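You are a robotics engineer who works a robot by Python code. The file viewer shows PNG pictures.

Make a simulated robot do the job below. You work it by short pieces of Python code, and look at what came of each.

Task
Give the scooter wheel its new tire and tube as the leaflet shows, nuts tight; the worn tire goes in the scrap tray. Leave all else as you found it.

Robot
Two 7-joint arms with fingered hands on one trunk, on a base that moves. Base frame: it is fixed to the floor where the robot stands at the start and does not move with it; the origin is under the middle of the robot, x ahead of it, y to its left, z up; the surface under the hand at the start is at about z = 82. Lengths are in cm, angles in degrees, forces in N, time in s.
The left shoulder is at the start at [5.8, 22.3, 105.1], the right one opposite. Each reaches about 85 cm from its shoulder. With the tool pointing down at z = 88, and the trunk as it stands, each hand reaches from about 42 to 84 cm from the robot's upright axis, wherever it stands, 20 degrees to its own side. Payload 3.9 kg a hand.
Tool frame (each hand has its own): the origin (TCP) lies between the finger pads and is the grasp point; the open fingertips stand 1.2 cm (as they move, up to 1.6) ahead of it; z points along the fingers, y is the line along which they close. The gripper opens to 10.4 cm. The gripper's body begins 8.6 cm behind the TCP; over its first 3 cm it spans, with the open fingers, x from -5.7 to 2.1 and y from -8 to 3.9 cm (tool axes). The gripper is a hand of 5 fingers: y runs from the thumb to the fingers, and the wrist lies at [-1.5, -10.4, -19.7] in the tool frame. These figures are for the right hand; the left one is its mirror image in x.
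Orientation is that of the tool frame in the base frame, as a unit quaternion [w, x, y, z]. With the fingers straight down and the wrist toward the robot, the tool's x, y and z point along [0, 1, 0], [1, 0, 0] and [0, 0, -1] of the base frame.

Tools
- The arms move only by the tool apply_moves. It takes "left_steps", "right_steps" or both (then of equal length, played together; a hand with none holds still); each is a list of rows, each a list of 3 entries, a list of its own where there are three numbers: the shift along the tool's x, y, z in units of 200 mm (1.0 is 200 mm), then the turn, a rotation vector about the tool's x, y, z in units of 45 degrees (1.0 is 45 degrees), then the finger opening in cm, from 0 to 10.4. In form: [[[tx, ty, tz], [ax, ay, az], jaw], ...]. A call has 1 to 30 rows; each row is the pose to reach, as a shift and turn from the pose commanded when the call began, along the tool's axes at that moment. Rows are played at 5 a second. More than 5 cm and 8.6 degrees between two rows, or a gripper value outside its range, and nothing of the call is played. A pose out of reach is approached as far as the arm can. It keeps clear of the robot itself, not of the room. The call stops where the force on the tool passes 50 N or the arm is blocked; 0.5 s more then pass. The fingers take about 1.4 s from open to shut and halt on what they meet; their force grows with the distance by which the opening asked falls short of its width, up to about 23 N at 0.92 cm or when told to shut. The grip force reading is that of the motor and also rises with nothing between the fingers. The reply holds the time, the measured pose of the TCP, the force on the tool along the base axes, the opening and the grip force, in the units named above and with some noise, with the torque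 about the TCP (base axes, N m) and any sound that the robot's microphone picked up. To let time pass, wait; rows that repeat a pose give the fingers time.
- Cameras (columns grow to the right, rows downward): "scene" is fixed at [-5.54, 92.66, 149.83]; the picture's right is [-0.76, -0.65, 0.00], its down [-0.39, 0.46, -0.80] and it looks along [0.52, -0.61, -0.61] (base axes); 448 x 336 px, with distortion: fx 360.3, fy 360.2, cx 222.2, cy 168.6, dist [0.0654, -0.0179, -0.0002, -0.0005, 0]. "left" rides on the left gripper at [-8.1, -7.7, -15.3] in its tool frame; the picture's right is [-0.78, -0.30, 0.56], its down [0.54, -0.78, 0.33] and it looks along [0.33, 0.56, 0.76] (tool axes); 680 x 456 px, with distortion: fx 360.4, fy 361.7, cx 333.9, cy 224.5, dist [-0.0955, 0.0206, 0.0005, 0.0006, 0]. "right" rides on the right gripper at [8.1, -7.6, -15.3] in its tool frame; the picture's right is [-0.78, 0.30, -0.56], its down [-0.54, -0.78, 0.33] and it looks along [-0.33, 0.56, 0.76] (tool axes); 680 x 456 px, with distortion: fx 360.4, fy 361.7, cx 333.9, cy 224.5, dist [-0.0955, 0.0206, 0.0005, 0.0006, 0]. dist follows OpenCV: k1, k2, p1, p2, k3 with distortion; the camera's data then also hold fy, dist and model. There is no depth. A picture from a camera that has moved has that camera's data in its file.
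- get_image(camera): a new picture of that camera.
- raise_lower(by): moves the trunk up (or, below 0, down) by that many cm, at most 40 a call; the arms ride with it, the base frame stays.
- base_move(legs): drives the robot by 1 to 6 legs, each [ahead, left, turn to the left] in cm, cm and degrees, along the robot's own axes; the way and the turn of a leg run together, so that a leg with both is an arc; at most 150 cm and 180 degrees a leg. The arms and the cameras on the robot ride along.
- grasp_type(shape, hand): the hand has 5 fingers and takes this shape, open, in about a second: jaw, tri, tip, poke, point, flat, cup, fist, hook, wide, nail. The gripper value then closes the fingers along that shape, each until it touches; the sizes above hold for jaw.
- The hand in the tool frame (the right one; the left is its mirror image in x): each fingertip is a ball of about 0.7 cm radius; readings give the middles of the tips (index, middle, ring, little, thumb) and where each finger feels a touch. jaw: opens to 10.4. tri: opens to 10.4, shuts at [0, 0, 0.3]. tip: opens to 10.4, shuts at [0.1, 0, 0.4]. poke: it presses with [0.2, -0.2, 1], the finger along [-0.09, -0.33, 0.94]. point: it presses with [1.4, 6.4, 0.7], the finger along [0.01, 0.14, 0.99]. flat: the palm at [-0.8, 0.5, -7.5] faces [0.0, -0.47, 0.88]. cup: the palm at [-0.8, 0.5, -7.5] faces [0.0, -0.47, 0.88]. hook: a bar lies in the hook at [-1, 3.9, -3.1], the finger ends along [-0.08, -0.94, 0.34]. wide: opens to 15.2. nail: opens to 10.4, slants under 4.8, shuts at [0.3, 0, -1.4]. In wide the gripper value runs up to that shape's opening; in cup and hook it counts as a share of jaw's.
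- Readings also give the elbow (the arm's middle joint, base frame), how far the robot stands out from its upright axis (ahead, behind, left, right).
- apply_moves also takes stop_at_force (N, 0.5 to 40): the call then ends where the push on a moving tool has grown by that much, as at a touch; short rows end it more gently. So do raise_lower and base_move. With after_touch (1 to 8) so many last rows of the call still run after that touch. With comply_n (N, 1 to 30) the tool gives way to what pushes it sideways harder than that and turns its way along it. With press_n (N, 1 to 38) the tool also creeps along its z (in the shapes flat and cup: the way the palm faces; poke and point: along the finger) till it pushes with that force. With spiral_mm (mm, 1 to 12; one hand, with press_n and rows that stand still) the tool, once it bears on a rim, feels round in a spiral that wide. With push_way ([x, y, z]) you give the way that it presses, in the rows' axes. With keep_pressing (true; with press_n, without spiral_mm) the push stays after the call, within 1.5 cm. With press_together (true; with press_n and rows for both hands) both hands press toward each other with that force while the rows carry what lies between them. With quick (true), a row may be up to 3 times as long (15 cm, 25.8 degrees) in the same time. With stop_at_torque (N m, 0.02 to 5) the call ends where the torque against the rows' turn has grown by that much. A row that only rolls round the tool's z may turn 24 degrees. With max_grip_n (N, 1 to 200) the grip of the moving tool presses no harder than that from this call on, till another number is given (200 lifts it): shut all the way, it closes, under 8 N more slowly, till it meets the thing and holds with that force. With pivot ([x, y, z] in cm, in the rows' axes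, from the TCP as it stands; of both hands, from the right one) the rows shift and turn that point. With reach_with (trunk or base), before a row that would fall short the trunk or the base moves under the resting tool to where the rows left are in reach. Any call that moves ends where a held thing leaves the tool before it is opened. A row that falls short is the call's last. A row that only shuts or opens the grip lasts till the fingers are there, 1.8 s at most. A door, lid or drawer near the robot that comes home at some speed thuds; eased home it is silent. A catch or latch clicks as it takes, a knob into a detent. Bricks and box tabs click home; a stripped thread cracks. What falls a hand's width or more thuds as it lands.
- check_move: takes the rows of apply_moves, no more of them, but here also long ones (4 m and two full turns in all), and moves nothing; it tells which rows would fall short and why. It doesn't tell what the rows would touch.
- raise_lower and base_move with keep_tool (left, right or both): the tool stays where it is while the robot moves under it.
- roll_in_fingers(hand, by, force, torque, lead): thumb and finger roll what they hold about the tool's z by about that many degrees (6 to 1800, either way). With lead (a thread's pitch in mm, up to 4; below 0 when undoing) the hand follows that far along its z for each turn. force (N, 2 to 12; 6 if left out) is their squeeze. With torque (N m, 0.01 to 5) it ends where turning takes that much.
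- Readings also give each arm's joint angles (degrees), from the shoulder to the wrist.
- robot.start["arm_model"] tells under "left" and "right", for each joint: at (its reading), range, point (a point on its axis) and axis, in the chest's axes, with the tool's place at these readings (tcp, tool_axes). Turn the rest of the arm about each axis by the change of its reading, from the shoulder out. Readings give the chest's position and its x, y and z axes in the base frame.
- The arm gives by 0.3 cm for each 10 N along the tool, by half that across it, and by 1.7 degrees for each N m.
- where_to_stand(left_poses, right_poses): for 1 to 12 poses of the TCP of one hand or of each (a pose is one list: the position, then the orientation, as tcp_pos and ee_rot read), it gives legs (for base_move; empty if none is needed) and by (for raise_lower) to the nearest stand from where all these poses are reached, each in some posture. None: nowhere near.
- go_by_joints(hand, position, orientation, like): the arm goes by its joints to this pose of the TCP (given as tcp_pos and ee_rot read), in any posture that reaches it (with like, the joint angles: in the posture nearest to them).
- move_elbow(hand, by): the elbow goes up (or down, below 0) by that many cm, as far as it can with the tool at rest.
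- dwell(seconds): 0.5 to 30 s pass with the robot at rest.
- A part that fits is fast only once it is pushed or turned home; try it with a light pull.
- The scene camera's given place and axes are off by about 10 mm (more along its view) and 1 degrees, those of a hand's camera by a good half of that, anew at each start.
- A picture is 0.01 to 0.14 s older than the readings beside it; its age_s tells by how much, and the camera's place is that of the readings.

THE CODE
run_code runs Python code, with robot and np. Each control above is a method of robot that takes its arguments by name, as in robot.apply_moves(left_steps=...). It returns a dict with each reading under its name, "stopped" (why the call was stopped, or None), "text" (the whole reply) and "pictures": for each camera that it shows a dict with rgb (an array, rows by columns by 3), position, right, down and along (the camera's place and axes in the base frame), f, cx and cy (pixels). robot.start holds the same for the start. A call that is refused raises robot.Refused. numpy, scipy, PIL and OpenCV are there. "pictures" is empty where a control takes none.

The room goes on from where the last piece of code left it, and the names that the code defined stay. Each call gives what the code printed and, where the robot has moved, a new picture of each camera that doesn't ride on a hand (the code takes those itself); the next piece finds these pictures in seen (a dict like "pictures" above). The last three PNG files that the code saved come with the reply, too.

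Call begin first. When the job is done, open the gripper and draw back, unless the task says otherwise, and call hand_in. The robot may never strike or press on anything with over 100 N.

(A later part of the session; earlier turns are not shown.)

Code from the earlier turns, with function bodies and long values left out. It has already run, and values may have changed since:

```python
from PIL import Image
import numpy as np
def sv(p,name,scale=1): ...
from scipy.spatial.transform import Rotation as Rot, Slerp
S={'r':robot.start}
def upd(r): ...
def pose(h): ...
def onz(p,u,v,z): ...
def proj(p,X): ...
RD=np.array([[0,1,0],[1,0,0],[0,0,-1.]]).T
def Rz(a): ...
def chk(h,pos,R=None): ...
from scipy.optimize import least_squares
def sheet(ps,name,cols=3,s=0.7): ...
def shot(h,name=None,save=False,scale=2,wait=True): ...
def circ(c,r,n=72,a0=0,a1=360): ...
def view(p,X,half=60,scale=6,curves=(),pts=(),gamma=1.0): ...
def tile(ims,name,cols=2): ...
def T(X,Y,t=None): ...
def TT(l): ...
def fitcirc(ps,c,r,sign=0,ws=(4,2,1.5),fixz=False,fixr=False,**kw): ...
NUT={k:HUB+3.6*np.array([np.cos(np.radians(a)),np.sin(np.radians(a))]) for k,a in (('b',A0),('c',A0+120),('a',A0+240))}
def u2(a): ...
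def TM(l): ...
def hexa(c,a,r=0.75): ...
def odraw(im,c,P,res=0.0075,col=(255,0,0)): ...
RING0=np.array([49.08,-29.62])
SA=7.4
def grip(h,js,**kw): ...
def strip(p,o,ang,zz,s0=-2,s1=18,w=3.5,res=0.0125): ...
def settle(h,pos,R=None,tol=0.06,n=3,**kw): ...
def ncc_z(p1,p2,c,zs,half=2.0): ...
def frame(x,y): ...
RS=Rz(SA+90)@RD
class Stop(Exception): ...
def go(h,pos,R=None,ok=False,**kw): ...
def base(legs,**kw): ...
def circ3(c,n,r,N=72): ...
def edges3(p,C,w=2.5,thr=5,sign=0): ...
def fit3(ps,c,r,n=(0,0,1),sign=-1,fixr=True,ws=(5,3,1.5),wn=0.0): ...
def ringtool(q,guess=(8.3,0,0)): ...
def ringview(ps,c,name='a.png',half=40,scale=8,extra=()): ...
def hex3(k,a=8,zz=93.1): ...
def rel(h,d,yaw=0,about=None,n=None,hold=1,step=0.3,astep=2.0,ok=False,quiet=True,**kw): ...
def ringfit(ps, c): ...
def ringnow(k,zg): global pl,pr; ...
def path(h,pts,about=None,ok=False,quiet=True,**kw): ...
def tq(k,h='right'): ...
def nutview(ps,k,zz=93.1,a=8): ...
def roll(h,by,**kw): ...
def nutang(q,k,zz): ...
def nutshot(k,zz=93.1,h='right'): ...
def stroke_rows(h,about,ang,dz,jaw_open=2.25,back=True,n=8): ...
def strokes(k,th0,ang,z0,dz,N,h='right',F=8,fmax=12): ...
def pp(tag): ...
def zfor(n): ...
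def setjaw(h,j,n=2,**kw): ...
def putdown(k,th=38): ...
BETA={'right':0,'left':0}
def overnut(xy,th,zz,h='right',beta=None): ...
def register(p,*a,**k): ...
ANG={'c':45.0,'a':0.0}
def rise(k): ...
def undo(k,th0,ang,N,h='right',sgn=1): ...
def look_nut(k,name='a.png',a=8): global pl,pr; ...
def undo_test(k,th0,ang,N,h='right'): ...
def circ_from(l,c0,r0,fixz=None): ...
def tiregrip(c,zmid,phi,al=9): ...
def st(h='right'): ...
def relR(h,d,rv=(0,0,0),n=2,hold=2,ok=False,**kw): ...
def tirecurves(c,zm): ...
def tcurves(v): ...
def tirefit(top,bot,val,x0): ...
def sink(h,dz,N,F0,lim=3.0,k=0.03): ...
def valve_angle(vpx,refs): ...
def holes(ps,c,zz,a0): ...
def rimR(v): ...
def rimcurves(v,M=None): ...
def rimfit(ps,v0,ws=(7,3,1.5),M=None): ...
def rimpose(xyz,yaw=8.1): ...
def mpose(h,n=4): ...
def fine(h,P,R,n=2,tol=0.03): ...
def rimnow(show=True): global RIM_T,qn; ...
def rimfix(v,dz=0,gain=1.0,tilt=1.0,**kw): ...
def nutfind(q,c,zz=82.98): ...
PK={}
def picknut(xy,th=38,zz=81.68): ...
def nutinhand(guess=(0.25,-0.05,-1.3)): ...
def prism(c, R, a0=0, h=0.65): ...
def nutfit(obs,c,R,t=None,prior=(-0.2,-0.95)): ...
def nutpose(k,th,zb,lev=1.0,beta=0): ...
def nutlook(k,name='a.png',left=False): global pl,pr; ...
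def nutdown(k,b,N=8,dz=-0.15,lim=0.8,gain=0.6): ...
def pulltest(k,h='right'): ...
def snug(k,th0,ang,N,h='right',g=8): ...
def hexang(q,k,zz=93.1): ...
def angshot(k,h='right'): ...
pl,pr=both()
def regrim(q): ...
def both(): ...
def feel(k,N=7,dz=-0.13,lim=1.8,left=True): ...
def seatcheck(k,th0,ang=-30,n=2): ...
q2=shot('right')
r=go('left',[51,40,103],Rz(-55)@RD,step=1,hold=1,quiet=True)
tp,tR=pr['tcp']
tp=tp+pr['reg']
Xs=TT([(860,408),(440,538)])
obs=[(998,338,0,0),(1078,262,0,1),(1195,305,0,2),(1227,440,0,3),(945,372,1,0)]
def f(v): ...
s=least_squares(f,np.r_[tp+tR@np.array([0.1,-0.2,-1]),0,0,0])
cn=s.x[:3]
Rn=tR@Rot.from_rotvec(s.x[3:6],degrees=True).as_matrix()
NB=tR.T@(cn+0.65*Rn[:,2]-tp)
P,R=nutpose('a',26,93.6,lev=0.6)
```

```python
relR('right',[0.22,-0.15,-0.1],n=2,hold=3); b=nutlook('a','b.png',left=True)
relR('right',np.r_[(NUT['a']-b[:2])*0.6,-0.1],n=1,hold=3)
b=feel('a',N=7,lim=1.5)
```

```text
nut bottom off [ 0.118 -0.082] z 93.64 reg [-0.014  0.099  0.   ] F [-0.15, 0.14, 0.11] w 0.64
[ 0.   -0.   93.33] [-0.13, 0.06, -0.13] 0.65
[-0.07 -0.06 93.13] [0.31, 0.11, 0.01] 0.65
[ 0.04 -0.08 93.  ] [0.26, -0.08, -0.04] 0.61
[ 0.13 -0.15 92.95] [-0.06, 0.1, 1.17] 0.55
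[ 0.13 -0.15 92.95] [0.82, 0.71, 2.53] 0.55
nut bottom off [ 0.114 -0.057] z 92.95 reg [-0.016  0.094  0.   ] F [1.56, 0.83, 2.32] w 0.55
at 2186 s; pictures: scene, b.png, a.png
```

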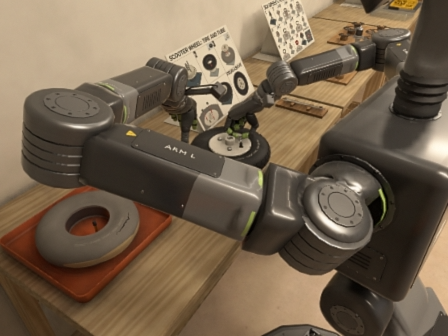

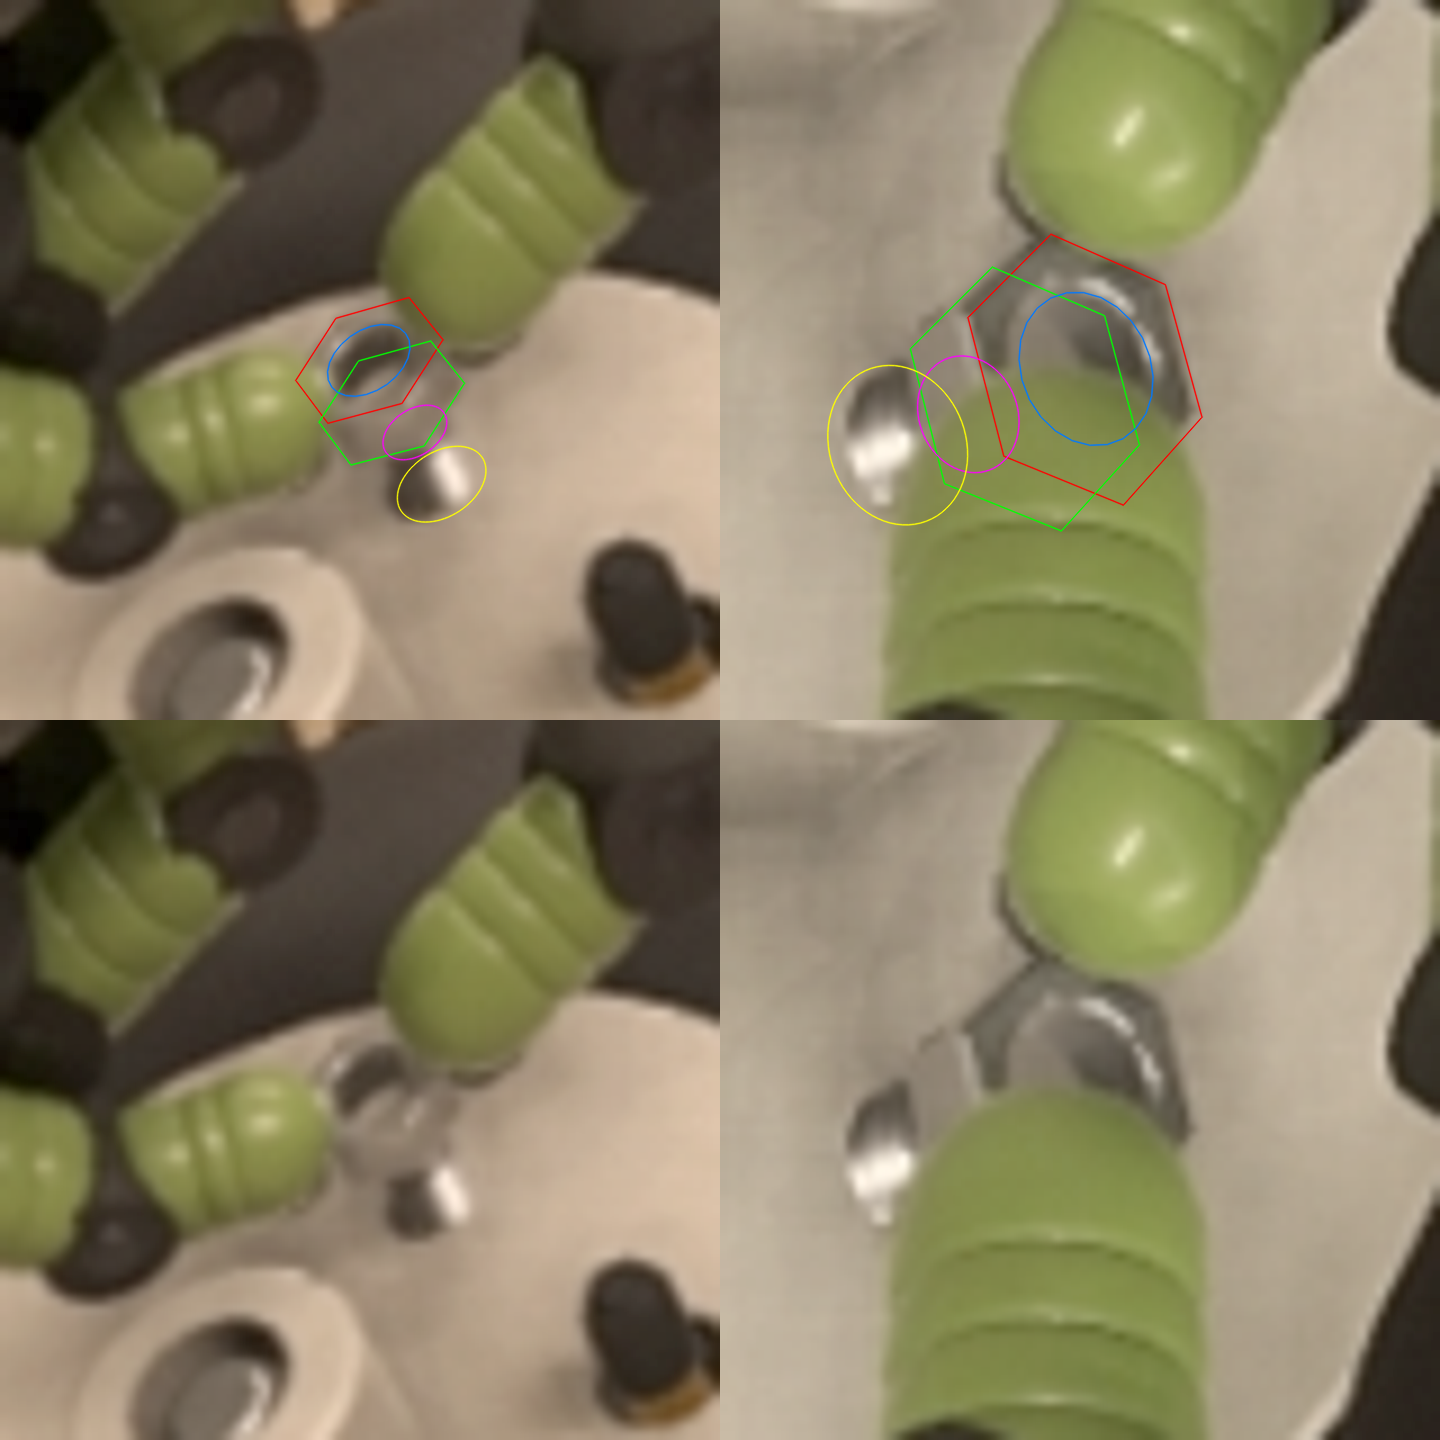

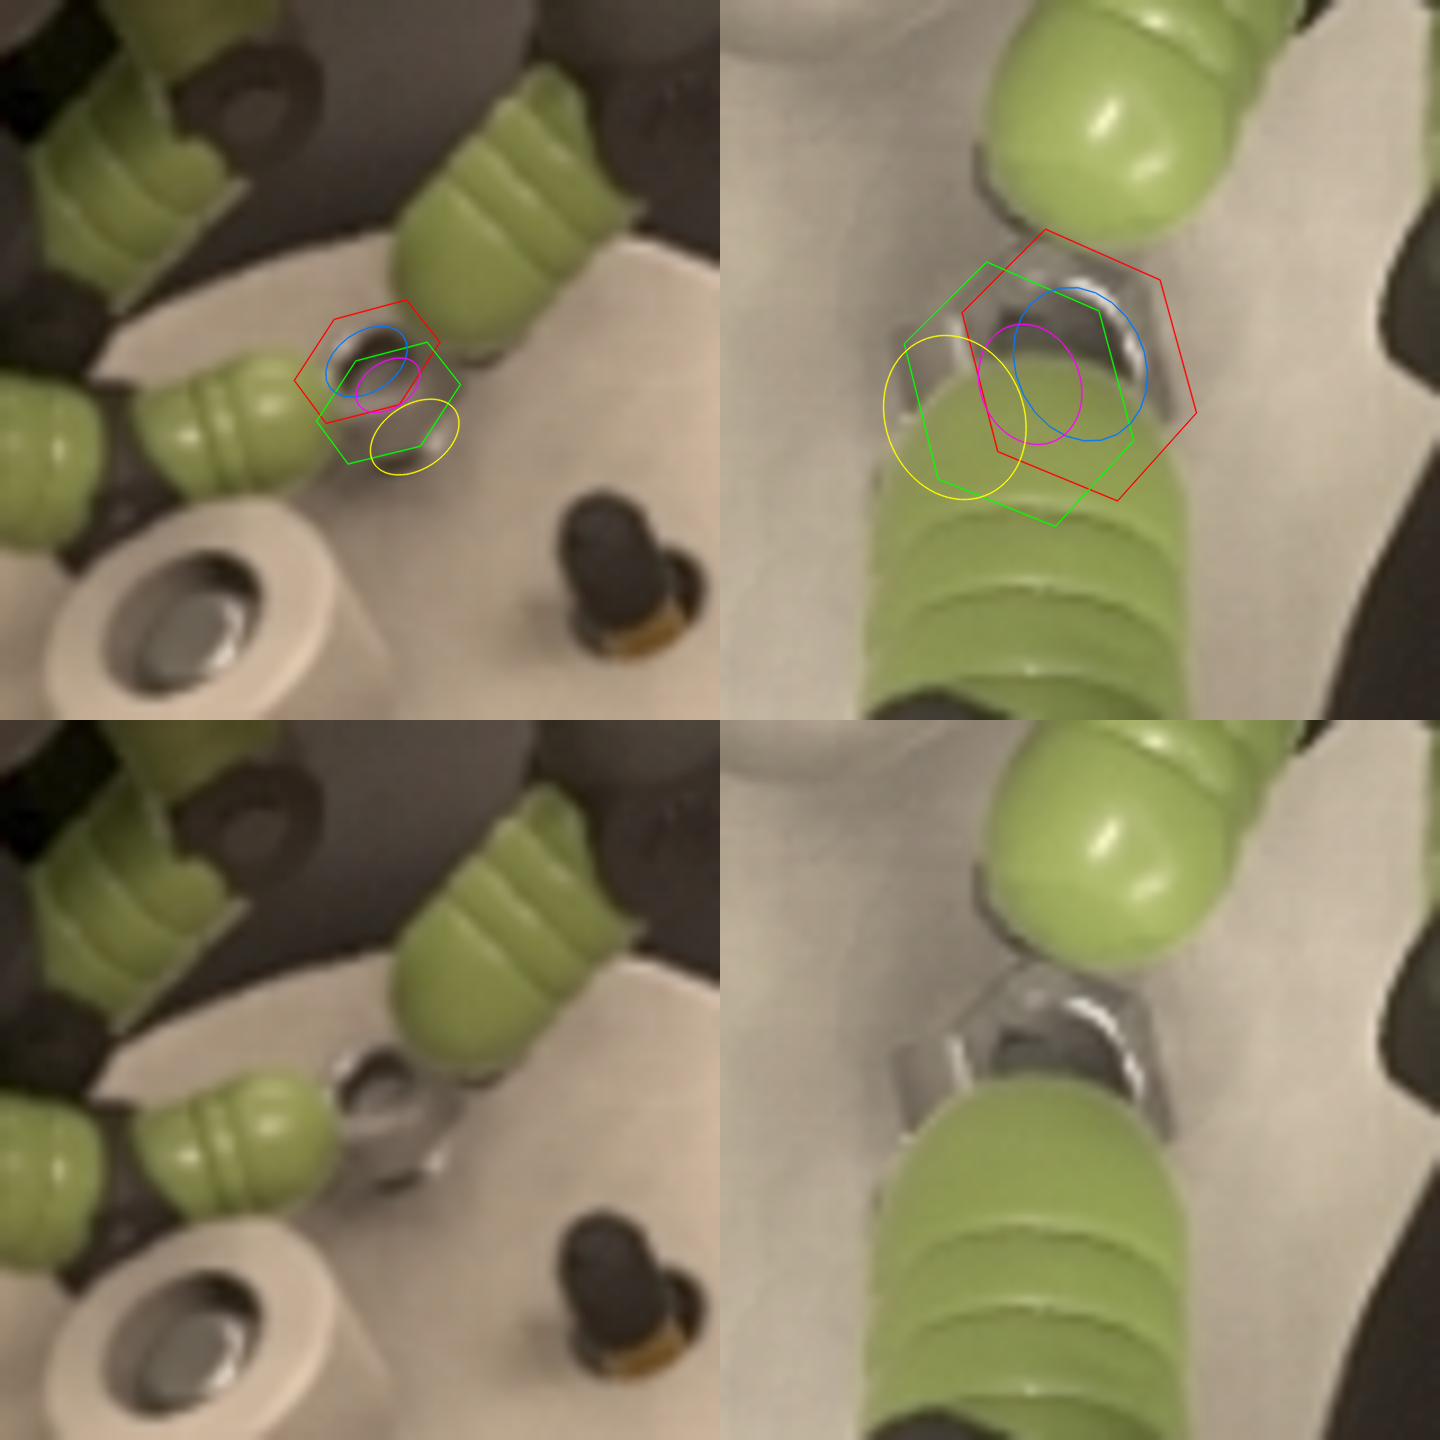

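```python
r=go('left',[52,48,107],Rz(-55)@RD,step=2,quiet=True)
r=rel('right',[0.03,0.02,0.0],yaw=-54,about=NUT['a'],astep=5,hold=3); st()
setjaw('right',1.4,2); setjaw('right',2.25,2)
ANG['a']=1400
r=rel('right',[0,0,1.5],step=0.7)
look_nut('a','b.png',a=8)
```

```text
[51.27 18.98 92.6 ] F [2.95, -1.11, 2.51] Ttool [ 0.03 -0.   -0.06] w 0.55 gf 8.5 tipz [-1.36, -5.84, -6.62, -6.97, -1.52]
at 2197 s; pictures: scene, b.png
```

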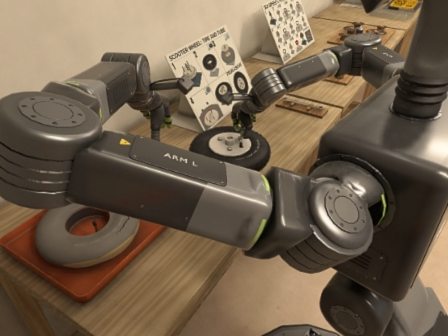

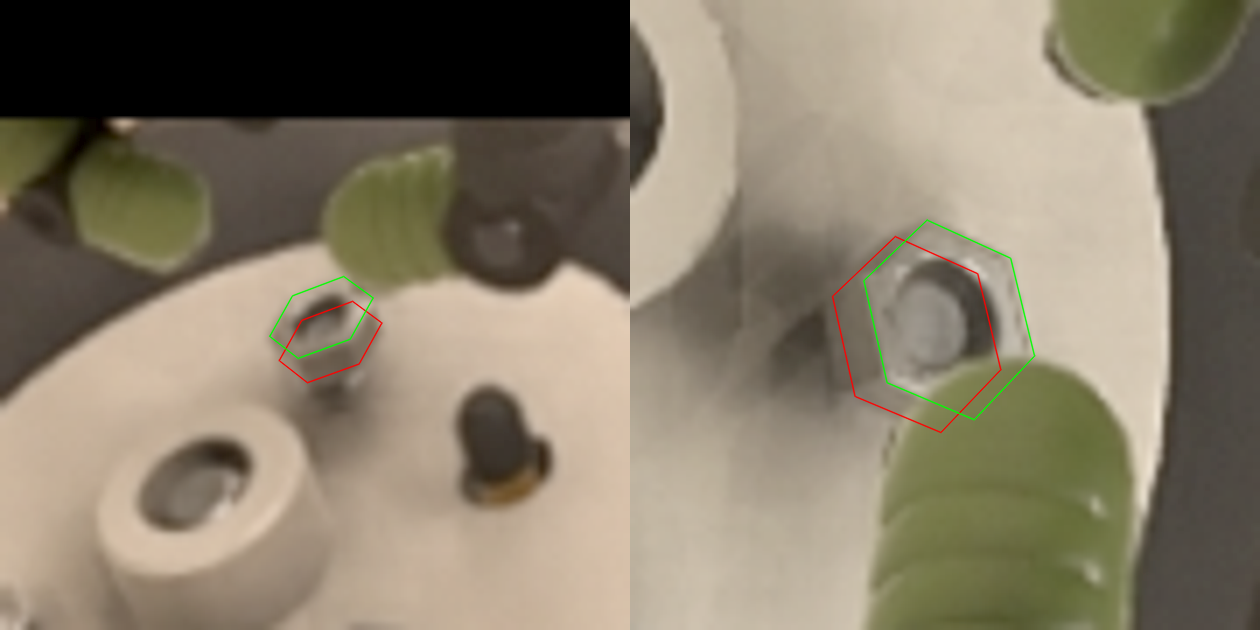

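```python
P,R=overnut(NUT['a'],28,93.8); go('right',P,R,jaw=2.25,step=0.7,quiet=True,hold=1)
P,R=overnut(NUT['a'],28,92.15); go('right',P,R,step=0.3,quiet=True,hold=1,stop_at_force=4); st()
ANG['a']=1380
undo('a',28,-56,6)
pulltest('a')
look_nut('a',a=3)
```

```text
[51.17 19.02 92.09] F [0.3, 1.1, -0.4] Ttool [-0.    0.01  0.01] w 2.18 gf 0.0 tipz [-1.26, -4.69, -5.65, -6.16, -1.48]
a 1044 [51.2, 18.81, 92.04]
right t 2244.4 pos [51.16, 18.88, 92.2] q [0.001, 0.517, 0.856, 0.0] F [1.6, 0.6, 1.7] T [0.0, 0.04, 0.04] w 0.83 gf 8.5 stop None
   >> left_mean force: [-0.31, -0.12, 0.29]
   >> right_mean force: [0.92, 0.17, 0.38]
   >> right_touch: [[0.03, 0.61, -0.97], -, -, -, [0.11, -0.76, -1.06]]
   >> right joints allow a turn about the tool's z of: [140.0, -190.0]
   tips [[0.28, 1.08, -1.33], [-0.81, -0.41, -5.64], [-2.46, -0.69, -6.39], [-3.63, -0.7, -6.86], [0.26, -1.31, -1.58]]
pull [([1.62, 0.87, -0.47], 0.8), ([2.81, 1.14, -2.63], 0.75)]
at 2250 s; pictures: scene, a.png
```

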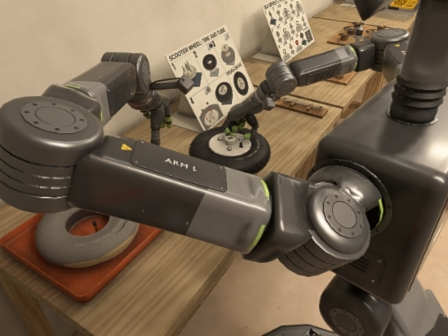

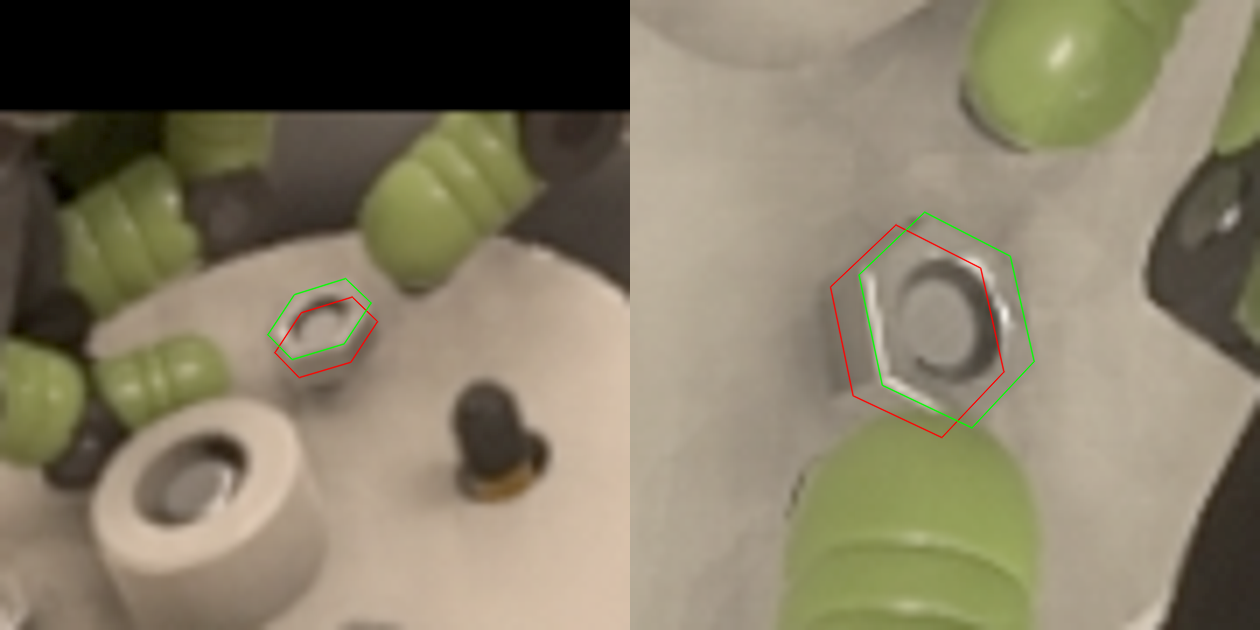

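```python
ANG['a']=1020
undo('a',28,-56,20)
seatcheck('a',28,-45,n=3)
```

```text
a -100 [51.19, 18.75, 91.84]
yaw -16.8 tq 0.06 F [ 4.4 -0.9  2.6] T [0.   0.02 0.05] w 0.89 gf 9.8 tips [[0.49, 1.26, -1.33], [-0.88, -0.21, -5.9], [0.23, -1.15, -1.58]] []
yaw -16.8 tq 0.08 F [ 2.3 -1.   2.5] T [0.   0.03 0.07] w 0.92 gf 10.4 tips [[0.21, 1.09, -1.35], [-0.76, -0.17, -5.89], [0.18, -1.32, -1.64]] []
yaw -17.4 tq 0.08 F [ 1.5 -1.7  2.6] T [0.01 0.03 0.07] w 0.92 gf 9.6 tips [[0.3, 1.12, -1.43], [-0.88, -0.23, -5.95], [0.23, -1.31, -1.6]] []
[np.float64(25.5), np.float64(22.5), np.float64(22.5), np.float64(22.5)]
at 2431 s; pictures: scene, a.png
```

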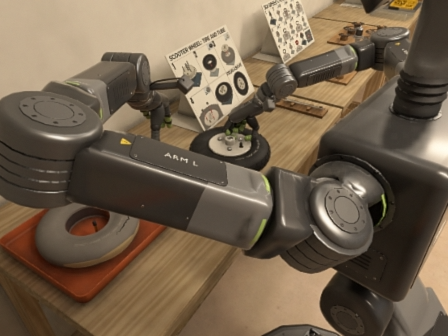

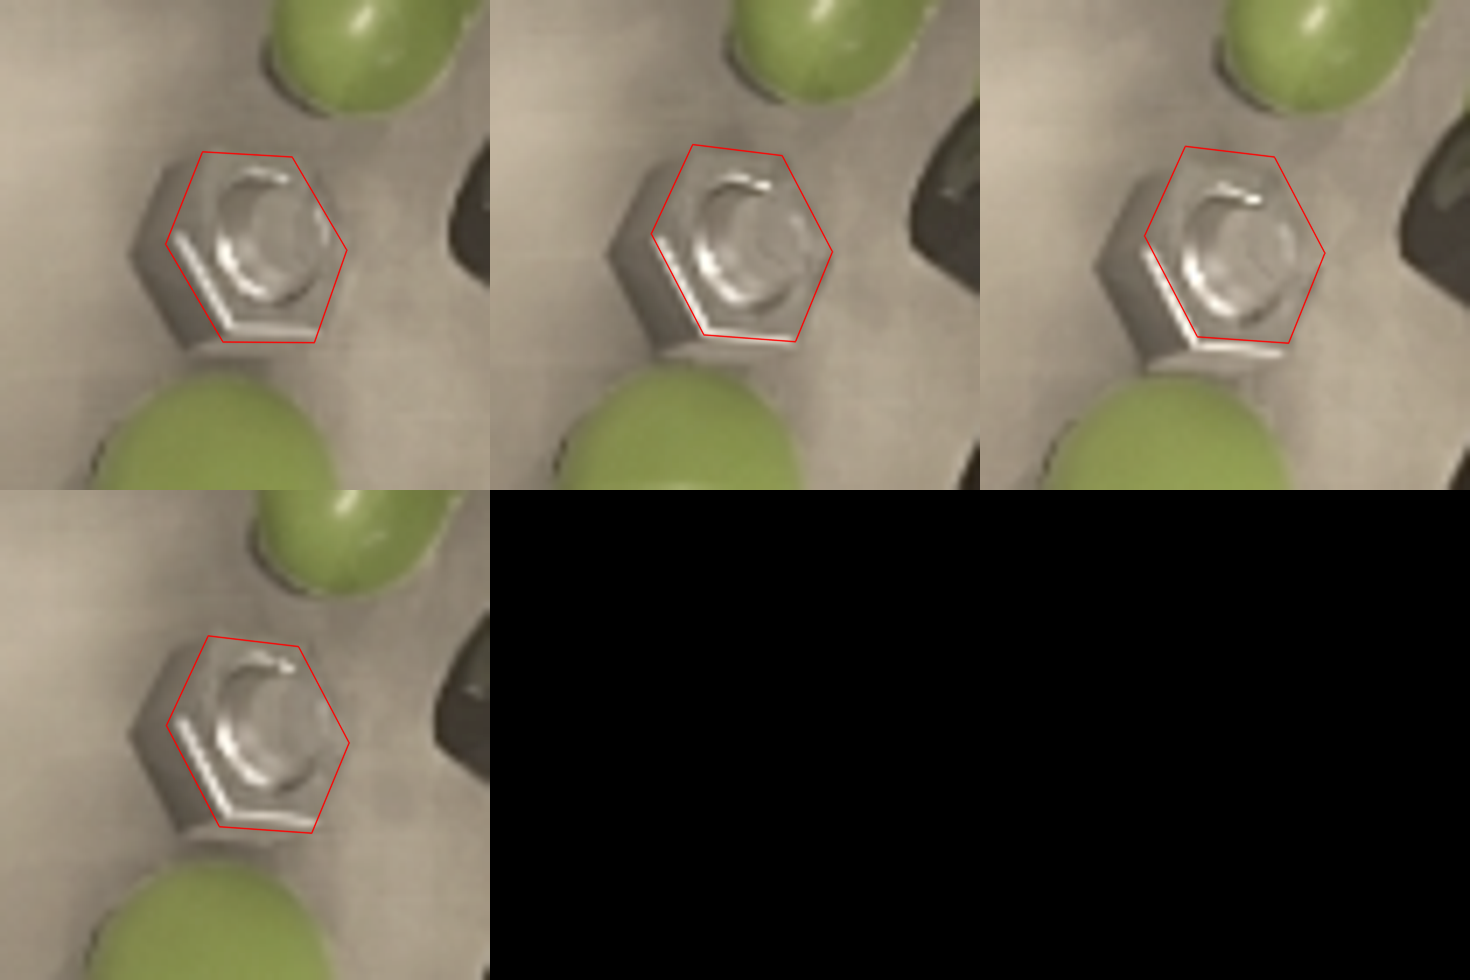

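```python
r=rel('right',[0,0,6],step=0.8,hold=0)
r=go('left',[44,62,115],Rz(-25)@RD,step=2.5,quiet=True)
r=go('right',[57,19,100],Rz(40)@RD,step=1.5,quiet=True,hold=1)
q=shot('right'); register(q); HA={k:hexang(q,k) for k in 'abc'}; print(HA)
tile([view(q,np.r_[NUT[k],93.0],half=30,scale=7,curves=[hex3(k,HA[k],93.1)],gamma=0.8) for k in 'abc'],'a.png',3)
r=go('right',[52,12,108],Rz(0)@RD,step=2,quiet=True)
r=upd(robot.grasp_type(shape='tri',hand='right')); setjaw('right',2.7)
base([[4,-33,0.3]])
q=shot('right'); sv(q,'b.png',2); print(pose('right')[0],pose('left')[0],RING0,SA,RS)
```

```text
{'a': np.float64(19.5), 'b': np.float64(0.0), 'c': np.float64(40.5)}
base [8.16, 5.52, 0.2] None
[ 56.27 -20.54 108.13] [ 47.72  29.4  115.08] [ 49.08 -29.62] 7.4 [[-0.992 -0.129  0.   ]
 [-0.129  0.992  0.   ]
 [ 0.     0.    -1.   ]]
at 2447 s; pictures: scene, a.png, b.png
```

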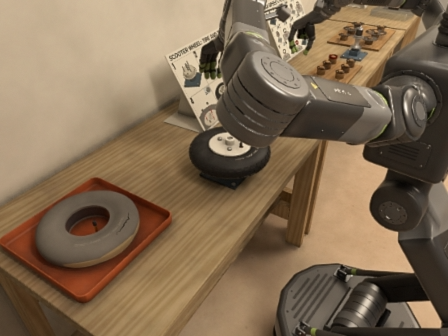

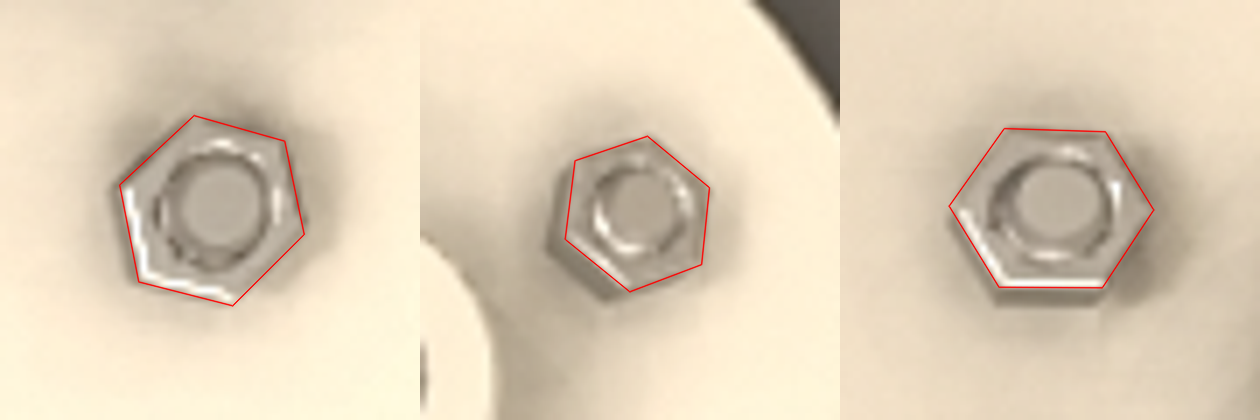

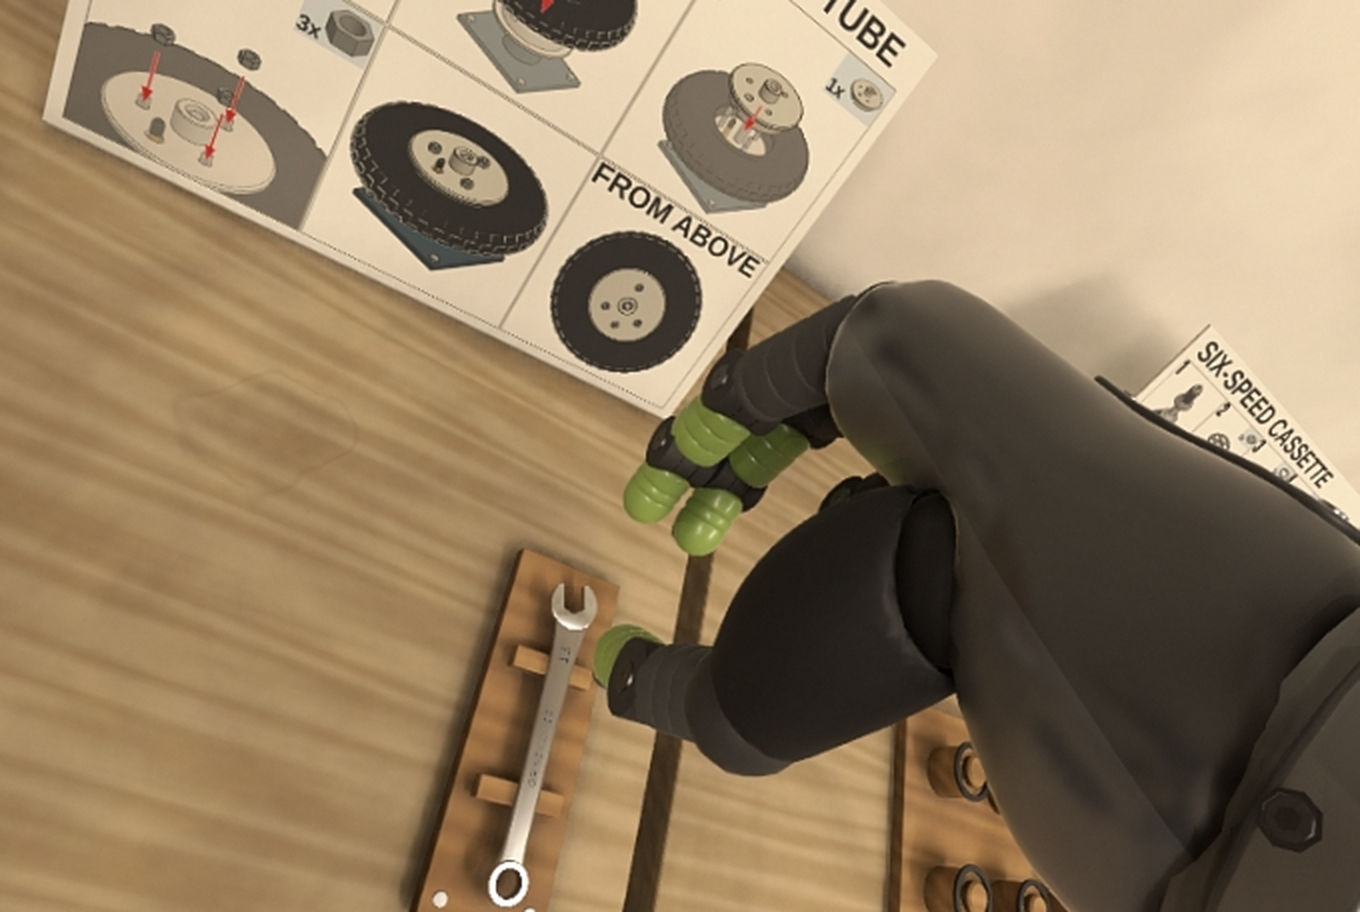

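```python
G=np.array(RING0)+8.3*u2(SA)
r=go('right',[G[0],G[1],104],Rz(50)@RD,step=2,quiet=True)
r=go('right',[G[0],G[1],96],RS,step=2,quiet=True)
r=go('right',[G[0],G[1],90],RS,step=1.5,hold=2); print(r['right_joint angles'])
q=shot('right'); q['nomask']=True
Image.fromarray(strip(q,RING0,SA,84.82)).save('a.png'); sv(q,'b.png',1.5)
print(fitcirc([q],np.r_[RING0,85.05],1.02,0,ws=(6,3,1.5),fixz=True,fixr=True))
```

```text
right t 2452.7 pos [57.08, -28.51, 90.01] q [-0.002, -0.065, 0.998, -0.001] F [-0.7, 0.0, 0.1] T [-0.02, 0.01, 0.03] w 2.74 gf 0.1 stop None
   >> left_mean force: [-0.27, 0.36, 0.4]
   >> right_mean force: [-0.15, 0.01, -0.28]
   >> right joints allow a turn about the tool's z of: [240.0, -90.0]
[82.0, 54.8, -90.3, 65.4, 125.9, -80.2, -93.0]
(array([ 48.873, -29.615,  85.05 ,   1.02 ]), 33, np.float64(0.023821681073376233))
at 2453 s; pictures: scene, a.png, b.png
```

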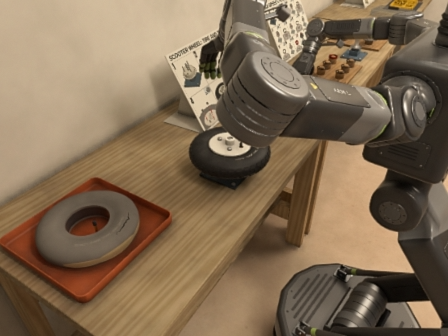

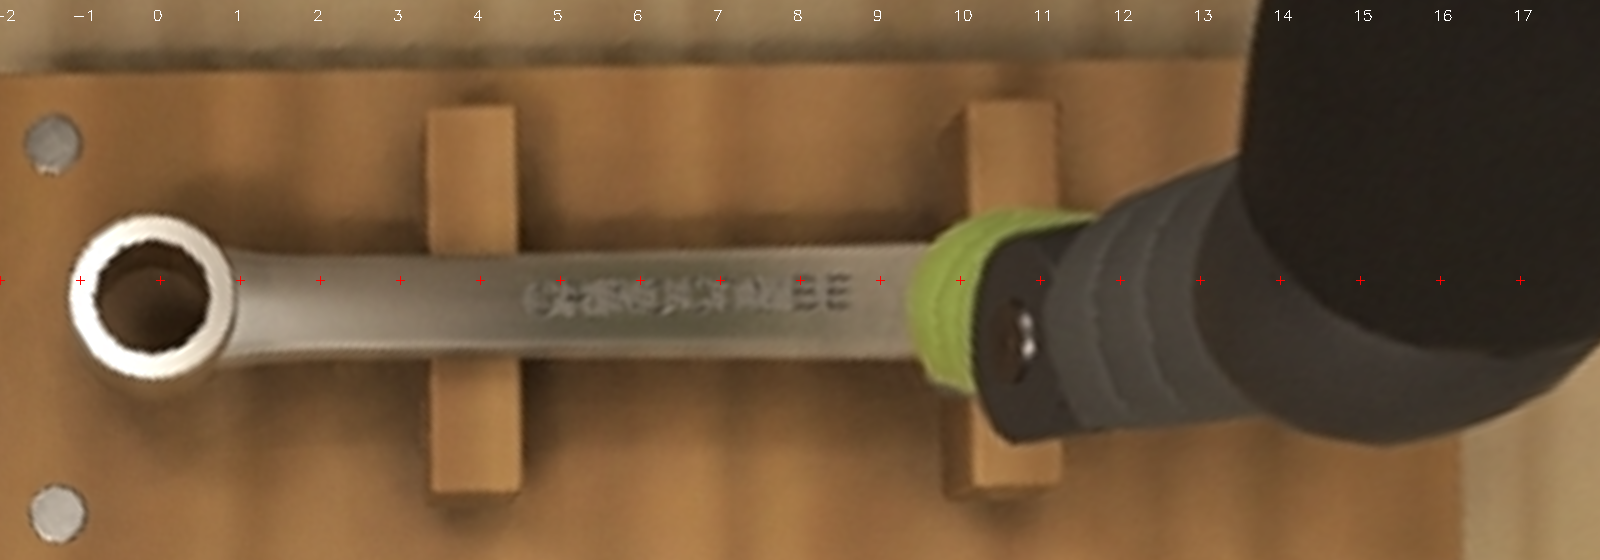

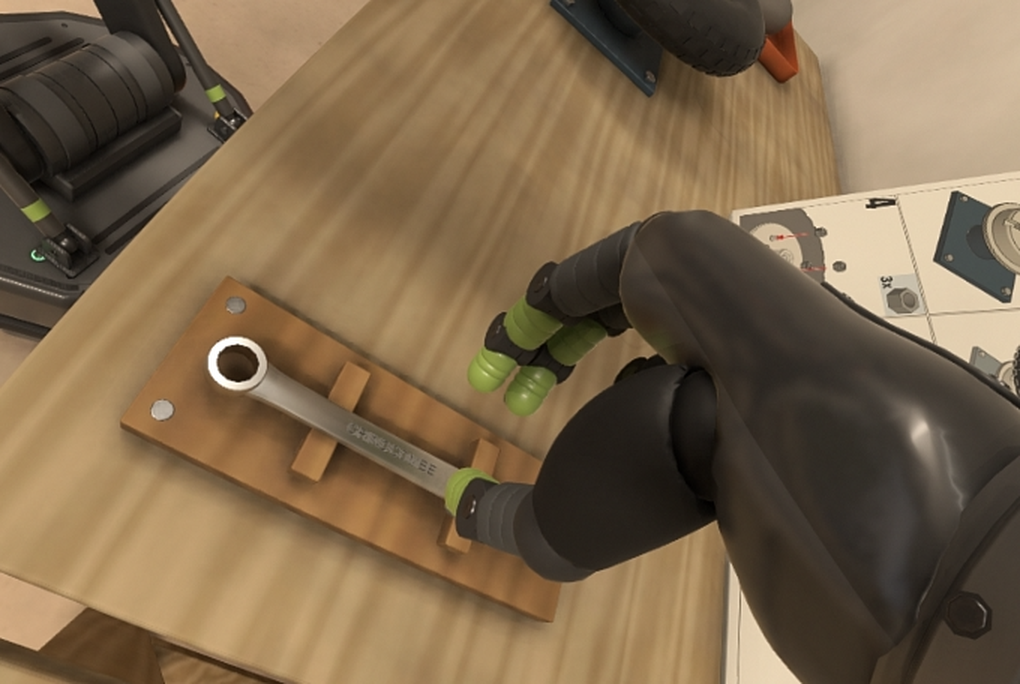

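```python
G=np.array(RING0)+8.15*u2(SA)-0.26*u2(SA+90); RG=Rz(98)@RD
r=go('right',[G[0],G[1],86.8],RG,jaw=2.7,step=0.8,hold=1,quiet=True); settle('right',[G[0],G[1],86.8],RG,tol=0.08)
r=go('right',[G[0],G[1],84.7],RG,step=0.3,hold=2,stop_at_force=3,quiet=True); settle('right',[G[0],G[1],84.7],RG,tol=0.07,n=2); st()
grip('right',[2.0,1.6,0,0,0],max_grip_n=5)
grip('right',[0,0,0],max_grip_n=9)
r=rel('right',[0,0,1.2],step=0.2,hold=3); st()
q=shot('right'); q['nomask']=True; print(ringtool(q,(8.25,0,-0.3))); sv(q,'a.png',1.5)
```

```text
[ 57.13 -28.86  84.58] F [-0.6, 0.8, -0.3] Ttool [-0.03  0.01 -0.01] w 2.74 gf 0.0 tipz [0.4, 0.47, -5.55, -6.22, 0.25]
right t 2461.8 pos [57.05, -28.93, 84.53] q [0.0, -0.069, 0.998, 0.001] F [-0.1, 0.8, 0.6] T [0.01, -0.01, 0.02] w 1.11 gf 4.4 stop None
   >> left_mean force: [0.11, -0.09, 0.12]
   >> right_mean force: [0.13, -0.05, 0.18]
   >> right_touch: [[0.94, 0.61, 0.37], [-0.86, 0.58, 0.3], -, -, [0.06, -0.7, 0.26]]
   >> right joints allow a turn about the tool's z of: [60.0, -90.0]
   tips [[0.84, 1.28, 0.4], [-0.88, 1.19, 0.44], [-2.53, -0.66, -5.93], [-3.62, -0.78, -6.58], [-0.02, -1.34, 0.27]]
right t 2462.7 pos [57.05, -28.92, 84.5] q [0.0, -0.07, 0.998, 0.001] F [0.2, 1.0, 0.7] T [0.02, -0.01, 0.01] w 1.13 gf 9.2 stop None
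   >> left_mean force: [0.08, 0.2, 0.13]
   >> right_mean force: [0.02, 0.15, 0.11]
   >> right_touch: [[0.88, 0.58, 0.28], [-0.85, 0.62, 0.32], -, -, [0.01, -0.65, 0.25]]
   >> right joints allow a turn about the tool's z of: [60.0, -90.0]
   tips [[0.86, 1.11, 0.36], [-0.89, 1.13, 0.4], [-2.46, -0.49, -6.5], [-3.72, -0.61, -6.94], [0.03, -1.3, 0.2]]
[ 57.   -29.03  85.71] F [-0.27, 0.02, -0.8] Ttool [-0.01  0.02  0.03] w 1.12 gf 9.2 tipz [0.36, 0.4, -6.48, -7.07, 0.2]
(array([ 8.099,  0.223, -0.511]), array([-0.012, -0.002, -1.   ]), 75, np.float64(0.0013))
at 2465 s; pictures: scene, a.png
```

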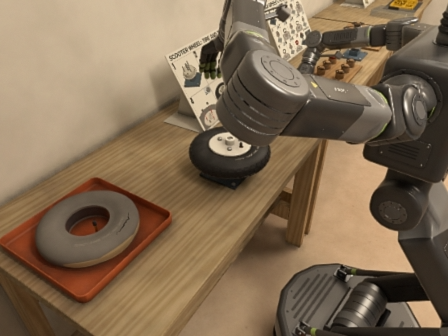

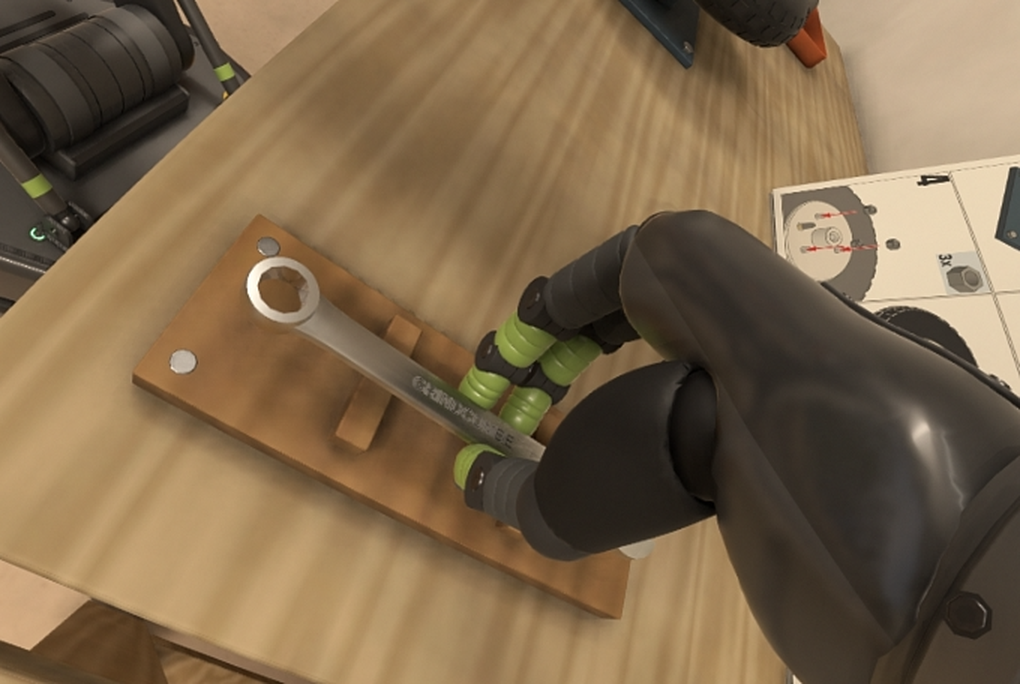

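```python
r=rel('right',[0,0,3],step=0.5,hold=0)
r=rel('right',[-1,4,14],step=1.2,hold=2); st()
assert 0.9<r['right_gripper_width']<1.4 and r['right_tcp_pos'][2]>101
q=shot('right'); q['nomask']=True; print(ringtool(q,(8.1,0.2,-0.5)))
r=go('left',[47,36,115],Rz(-25)@RD,step=2,quiet=True)
base([[0,24.5,-0.2]])
q=shot('right'); q['nomask']=True; print(ringtool(q,(8.1,0.2,-0.5))); st(); sv(q,'a.png',1.5); print(S['r']['right_joint angles'],pose('left')[0])
```

```text
[ 56.19 -24.93 102.81] F [-0.19, -0.38, -0.24] Ttool [ 0.01 -0.03 -0.04] w 1.12 gf 8.5 tipz [0.36, 0.4, -6.48, -7.07, 0.2]
(array([ 8.073,  0.121, -0.417]), array([-0.033, -0.006, -0.999]), 75, np.float64(0.0007))
base [7.92, 29.73, 0.1] None
Traceback (most recent call last):
  File "code166", line 8, in <module>
    q=shot('right'); q['nomask']=True; print(ringtool(q,(8.1,0.2,-0.5))); st(); sv(q,'a.png',1.5); print(S['r']['right_joint angles'],pose('left')[0])
                                             ~~~~~~~~^^^^^^^^^^^^^^^^^^
  File "code48", line 5, in ringtool
    tp,tR=q['tcp']; c,n,_,k,e=fit3([q],tp+tR@np.array(guess),1.02,n=-tR[:,2],ws=(7,3,1.5)); return tR.T@(c-tp),tR.T@n,k,round(e,4)
                              ~~~~^^^^^^^^^^^^^^^^^^^^^^^^^^^^^^^^^^^^^^^^^^^^^^^^^^^^^^^^
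  File "code46", line 18, in fit3
    C=circ3(v[:3],[v[4],v[5],1],v[3]); E=[(p['position'],rays(p,edges3(p,C,w,sign=sign))) for p in ps]
                                                         ~~~~^^^^^^^^^^^^^^^^^^^^^^^^^^^
  File "code14", line 24, in rays
    n=cv2.undistortPoints(np.array(U,float)[:,None],Kof(p),np.array(p['dist']))[:,0]
      ~~~~~~~~~~~~~~~~~~~^^^^^^^^^^^^^^^^^^^^^^^^^^^^^^^^^^^^^^^^^^^^^^^^^^^^^^
cv2.error: OpenCV(4.12.0) /io/opencv/modules/core/src/matrix_expressions.cpp:24: error: (-5:Bad argument) Matrix operand is an empty matrix. in function 'checkOperandsExist'
at 2475 s; pictures: scene
```

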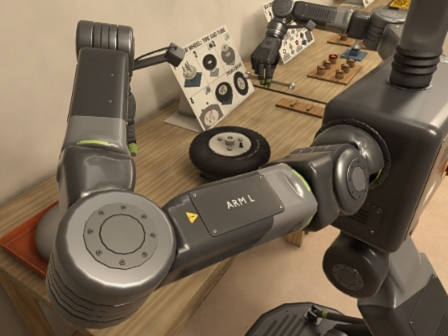

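```python
st(); sv(q,'a.png',1.5); print(S['r']['right_joint angles'],pose('left')[0],S['r']['right_touch'])
```

```text
[ 55.92  -0.88 102.72] F [-0.04, -0.14, -1.0] Ttool [-0.03 -0.   -0.03] w 0.0 gf 9.5 tipz [0.26, 0.34, -6.48, -7.07, 0.13]
[94.5, 56.7, -87.1, 75.5, 126.4, -87.6, -77.9] [ 47.22  60.15 114.99] [[0.58, 0.07, -0.08], None, None, None, None]
at 2475 s; pictures: a.png
```

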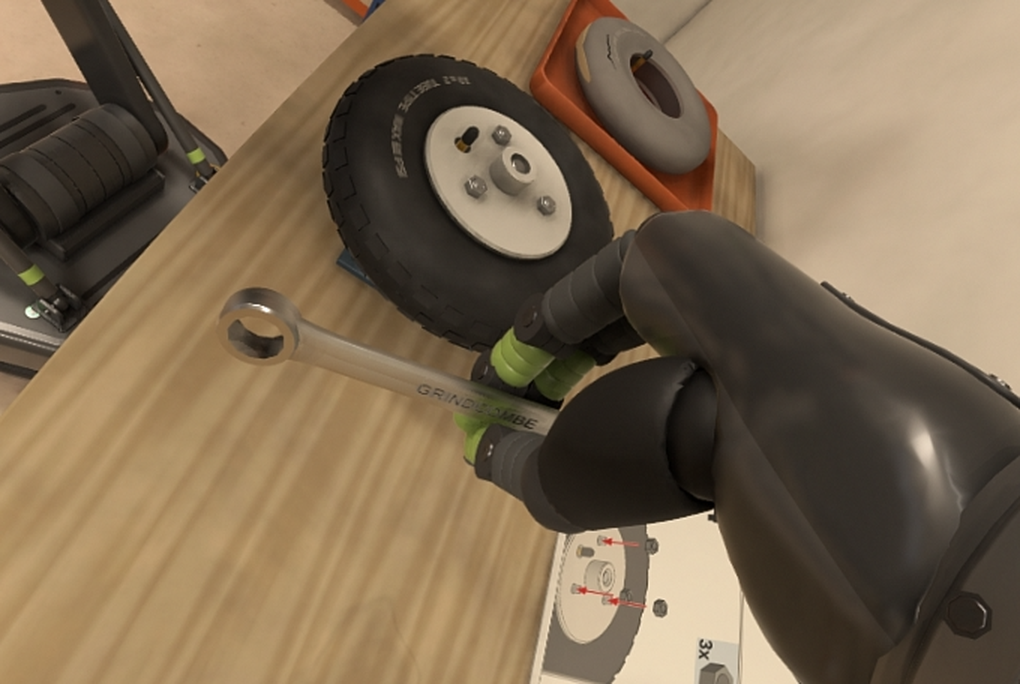

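```python
tp,tR=q['tcp']
for zz in (-1.0,-1.5,-2.0,-2.5):
    print(zz,[tR.T@(onz(q,u/1.5,v/1.5,tp[2]-zz)-tp) for u,v in ((258,326),(470,393),(545,422))])
chk('right',[57.1,-28.9,85],Rz(98)@RD)
r=rel('right',[0,0,-14.5],n=28,hold=2); st()
q=shot('right'); sv(q,'a.png',1.5)
```

```text
-1.0 [array([ 8.133, -1.314, -1.016]), array([ 1.8  ,  0.403, -1.004]), array([-1.169,  0.996, -0.998])]
-1.5 [array([ 8.117, -1.538, -1.516]), array([ 2.009,  0.118, -1.504]), array([-0.853,  0.691, -1.498])]
-2.0 [array([ 8.1  , -1.761, -2.016]), array([ 2.219, -0.166, -2.004]), array([-0.537,  0.385, -1.999])]
-2.5 [array([ 8.084, -1.984, -2.516]), array([ 2.429, -0.451, -2.505]), array([-0.221,  0.079, -2.5  ])]
right hand would fall short: row 8, 9, 10 (row 8: the arm is stretched; short by 3.3 cm and 0.0 degrees; no clear posture reaches the last pose from here; it does with the base 10.0 cm ahead and 0.0 to the left and the trunk moved by -15.0; it does with the tool turned by [-18.0, -24.0, 0.0] degrees about the base axes; with reach_with the robot looks for a place from which the rows are in reach)
right fingertips at the last pose, as now bent (base frame): [[56.1, -28.5, 84.8], [57.7, -28.4, 84.8], [59.5, -28.8, 91.6], [60.7, -28.8, 92.1], [57.0, -29.2, 84.9]]
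[55.89 -0.83 88.35] F [-0.08, 0.04, -1.06] Ttool [ 0.01 -0.03 -0.  ] w 0.0 gf 9.2 tipz [0.26, 0.34, -6.48, -7.07, 0.13]
at 2481 s; pictures: scene, a.png
```

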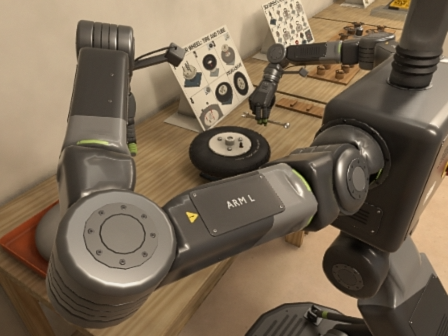

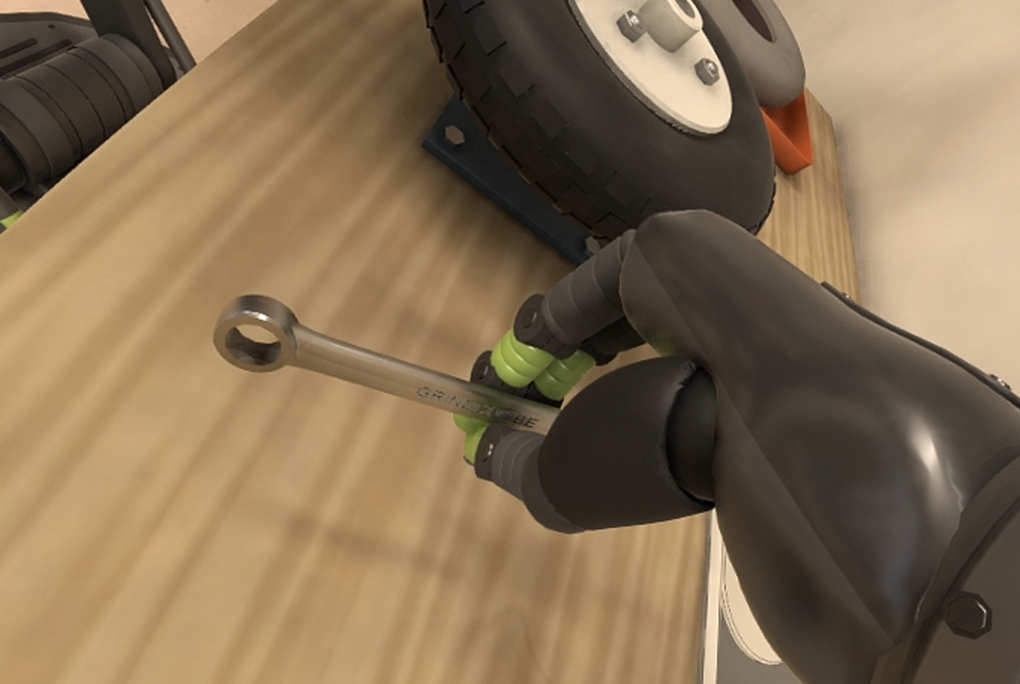

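```python
base([[0,-22,0]],keep_tool='right'); st(); print(S['r']['right_joint angles'])
q=shot('right'); sv(q,'a.png',1.5)
chk('right',[57.1,-28.9,85],Rz(105)@RD)
```

```text
base [7.95, 8.25, 0.3] None
[55.85 -0.54 88.29] F [-0.9, 0.2, -0.7] Ttool [ 0.02 -0.02 -0.02] w 0.0 gf 9.2 tipz [0.26, 0.33, -6.48, -7.07, 0.13]
[81.2, 35.1, -93.0, 82.2, 115.1, -58.4, -61.8]
every row is in reach
right fingertips at the last pose, as now bent (base frame): [[56.2, -28.9, 84.6], [57.9, -28.5, 84.6], [59.6, -28.8, 91.4], [60.8, -28.6, 91.9], [57.2, -29.4, 84.7]]
at 2487 s; pictures: scene, a.png
```

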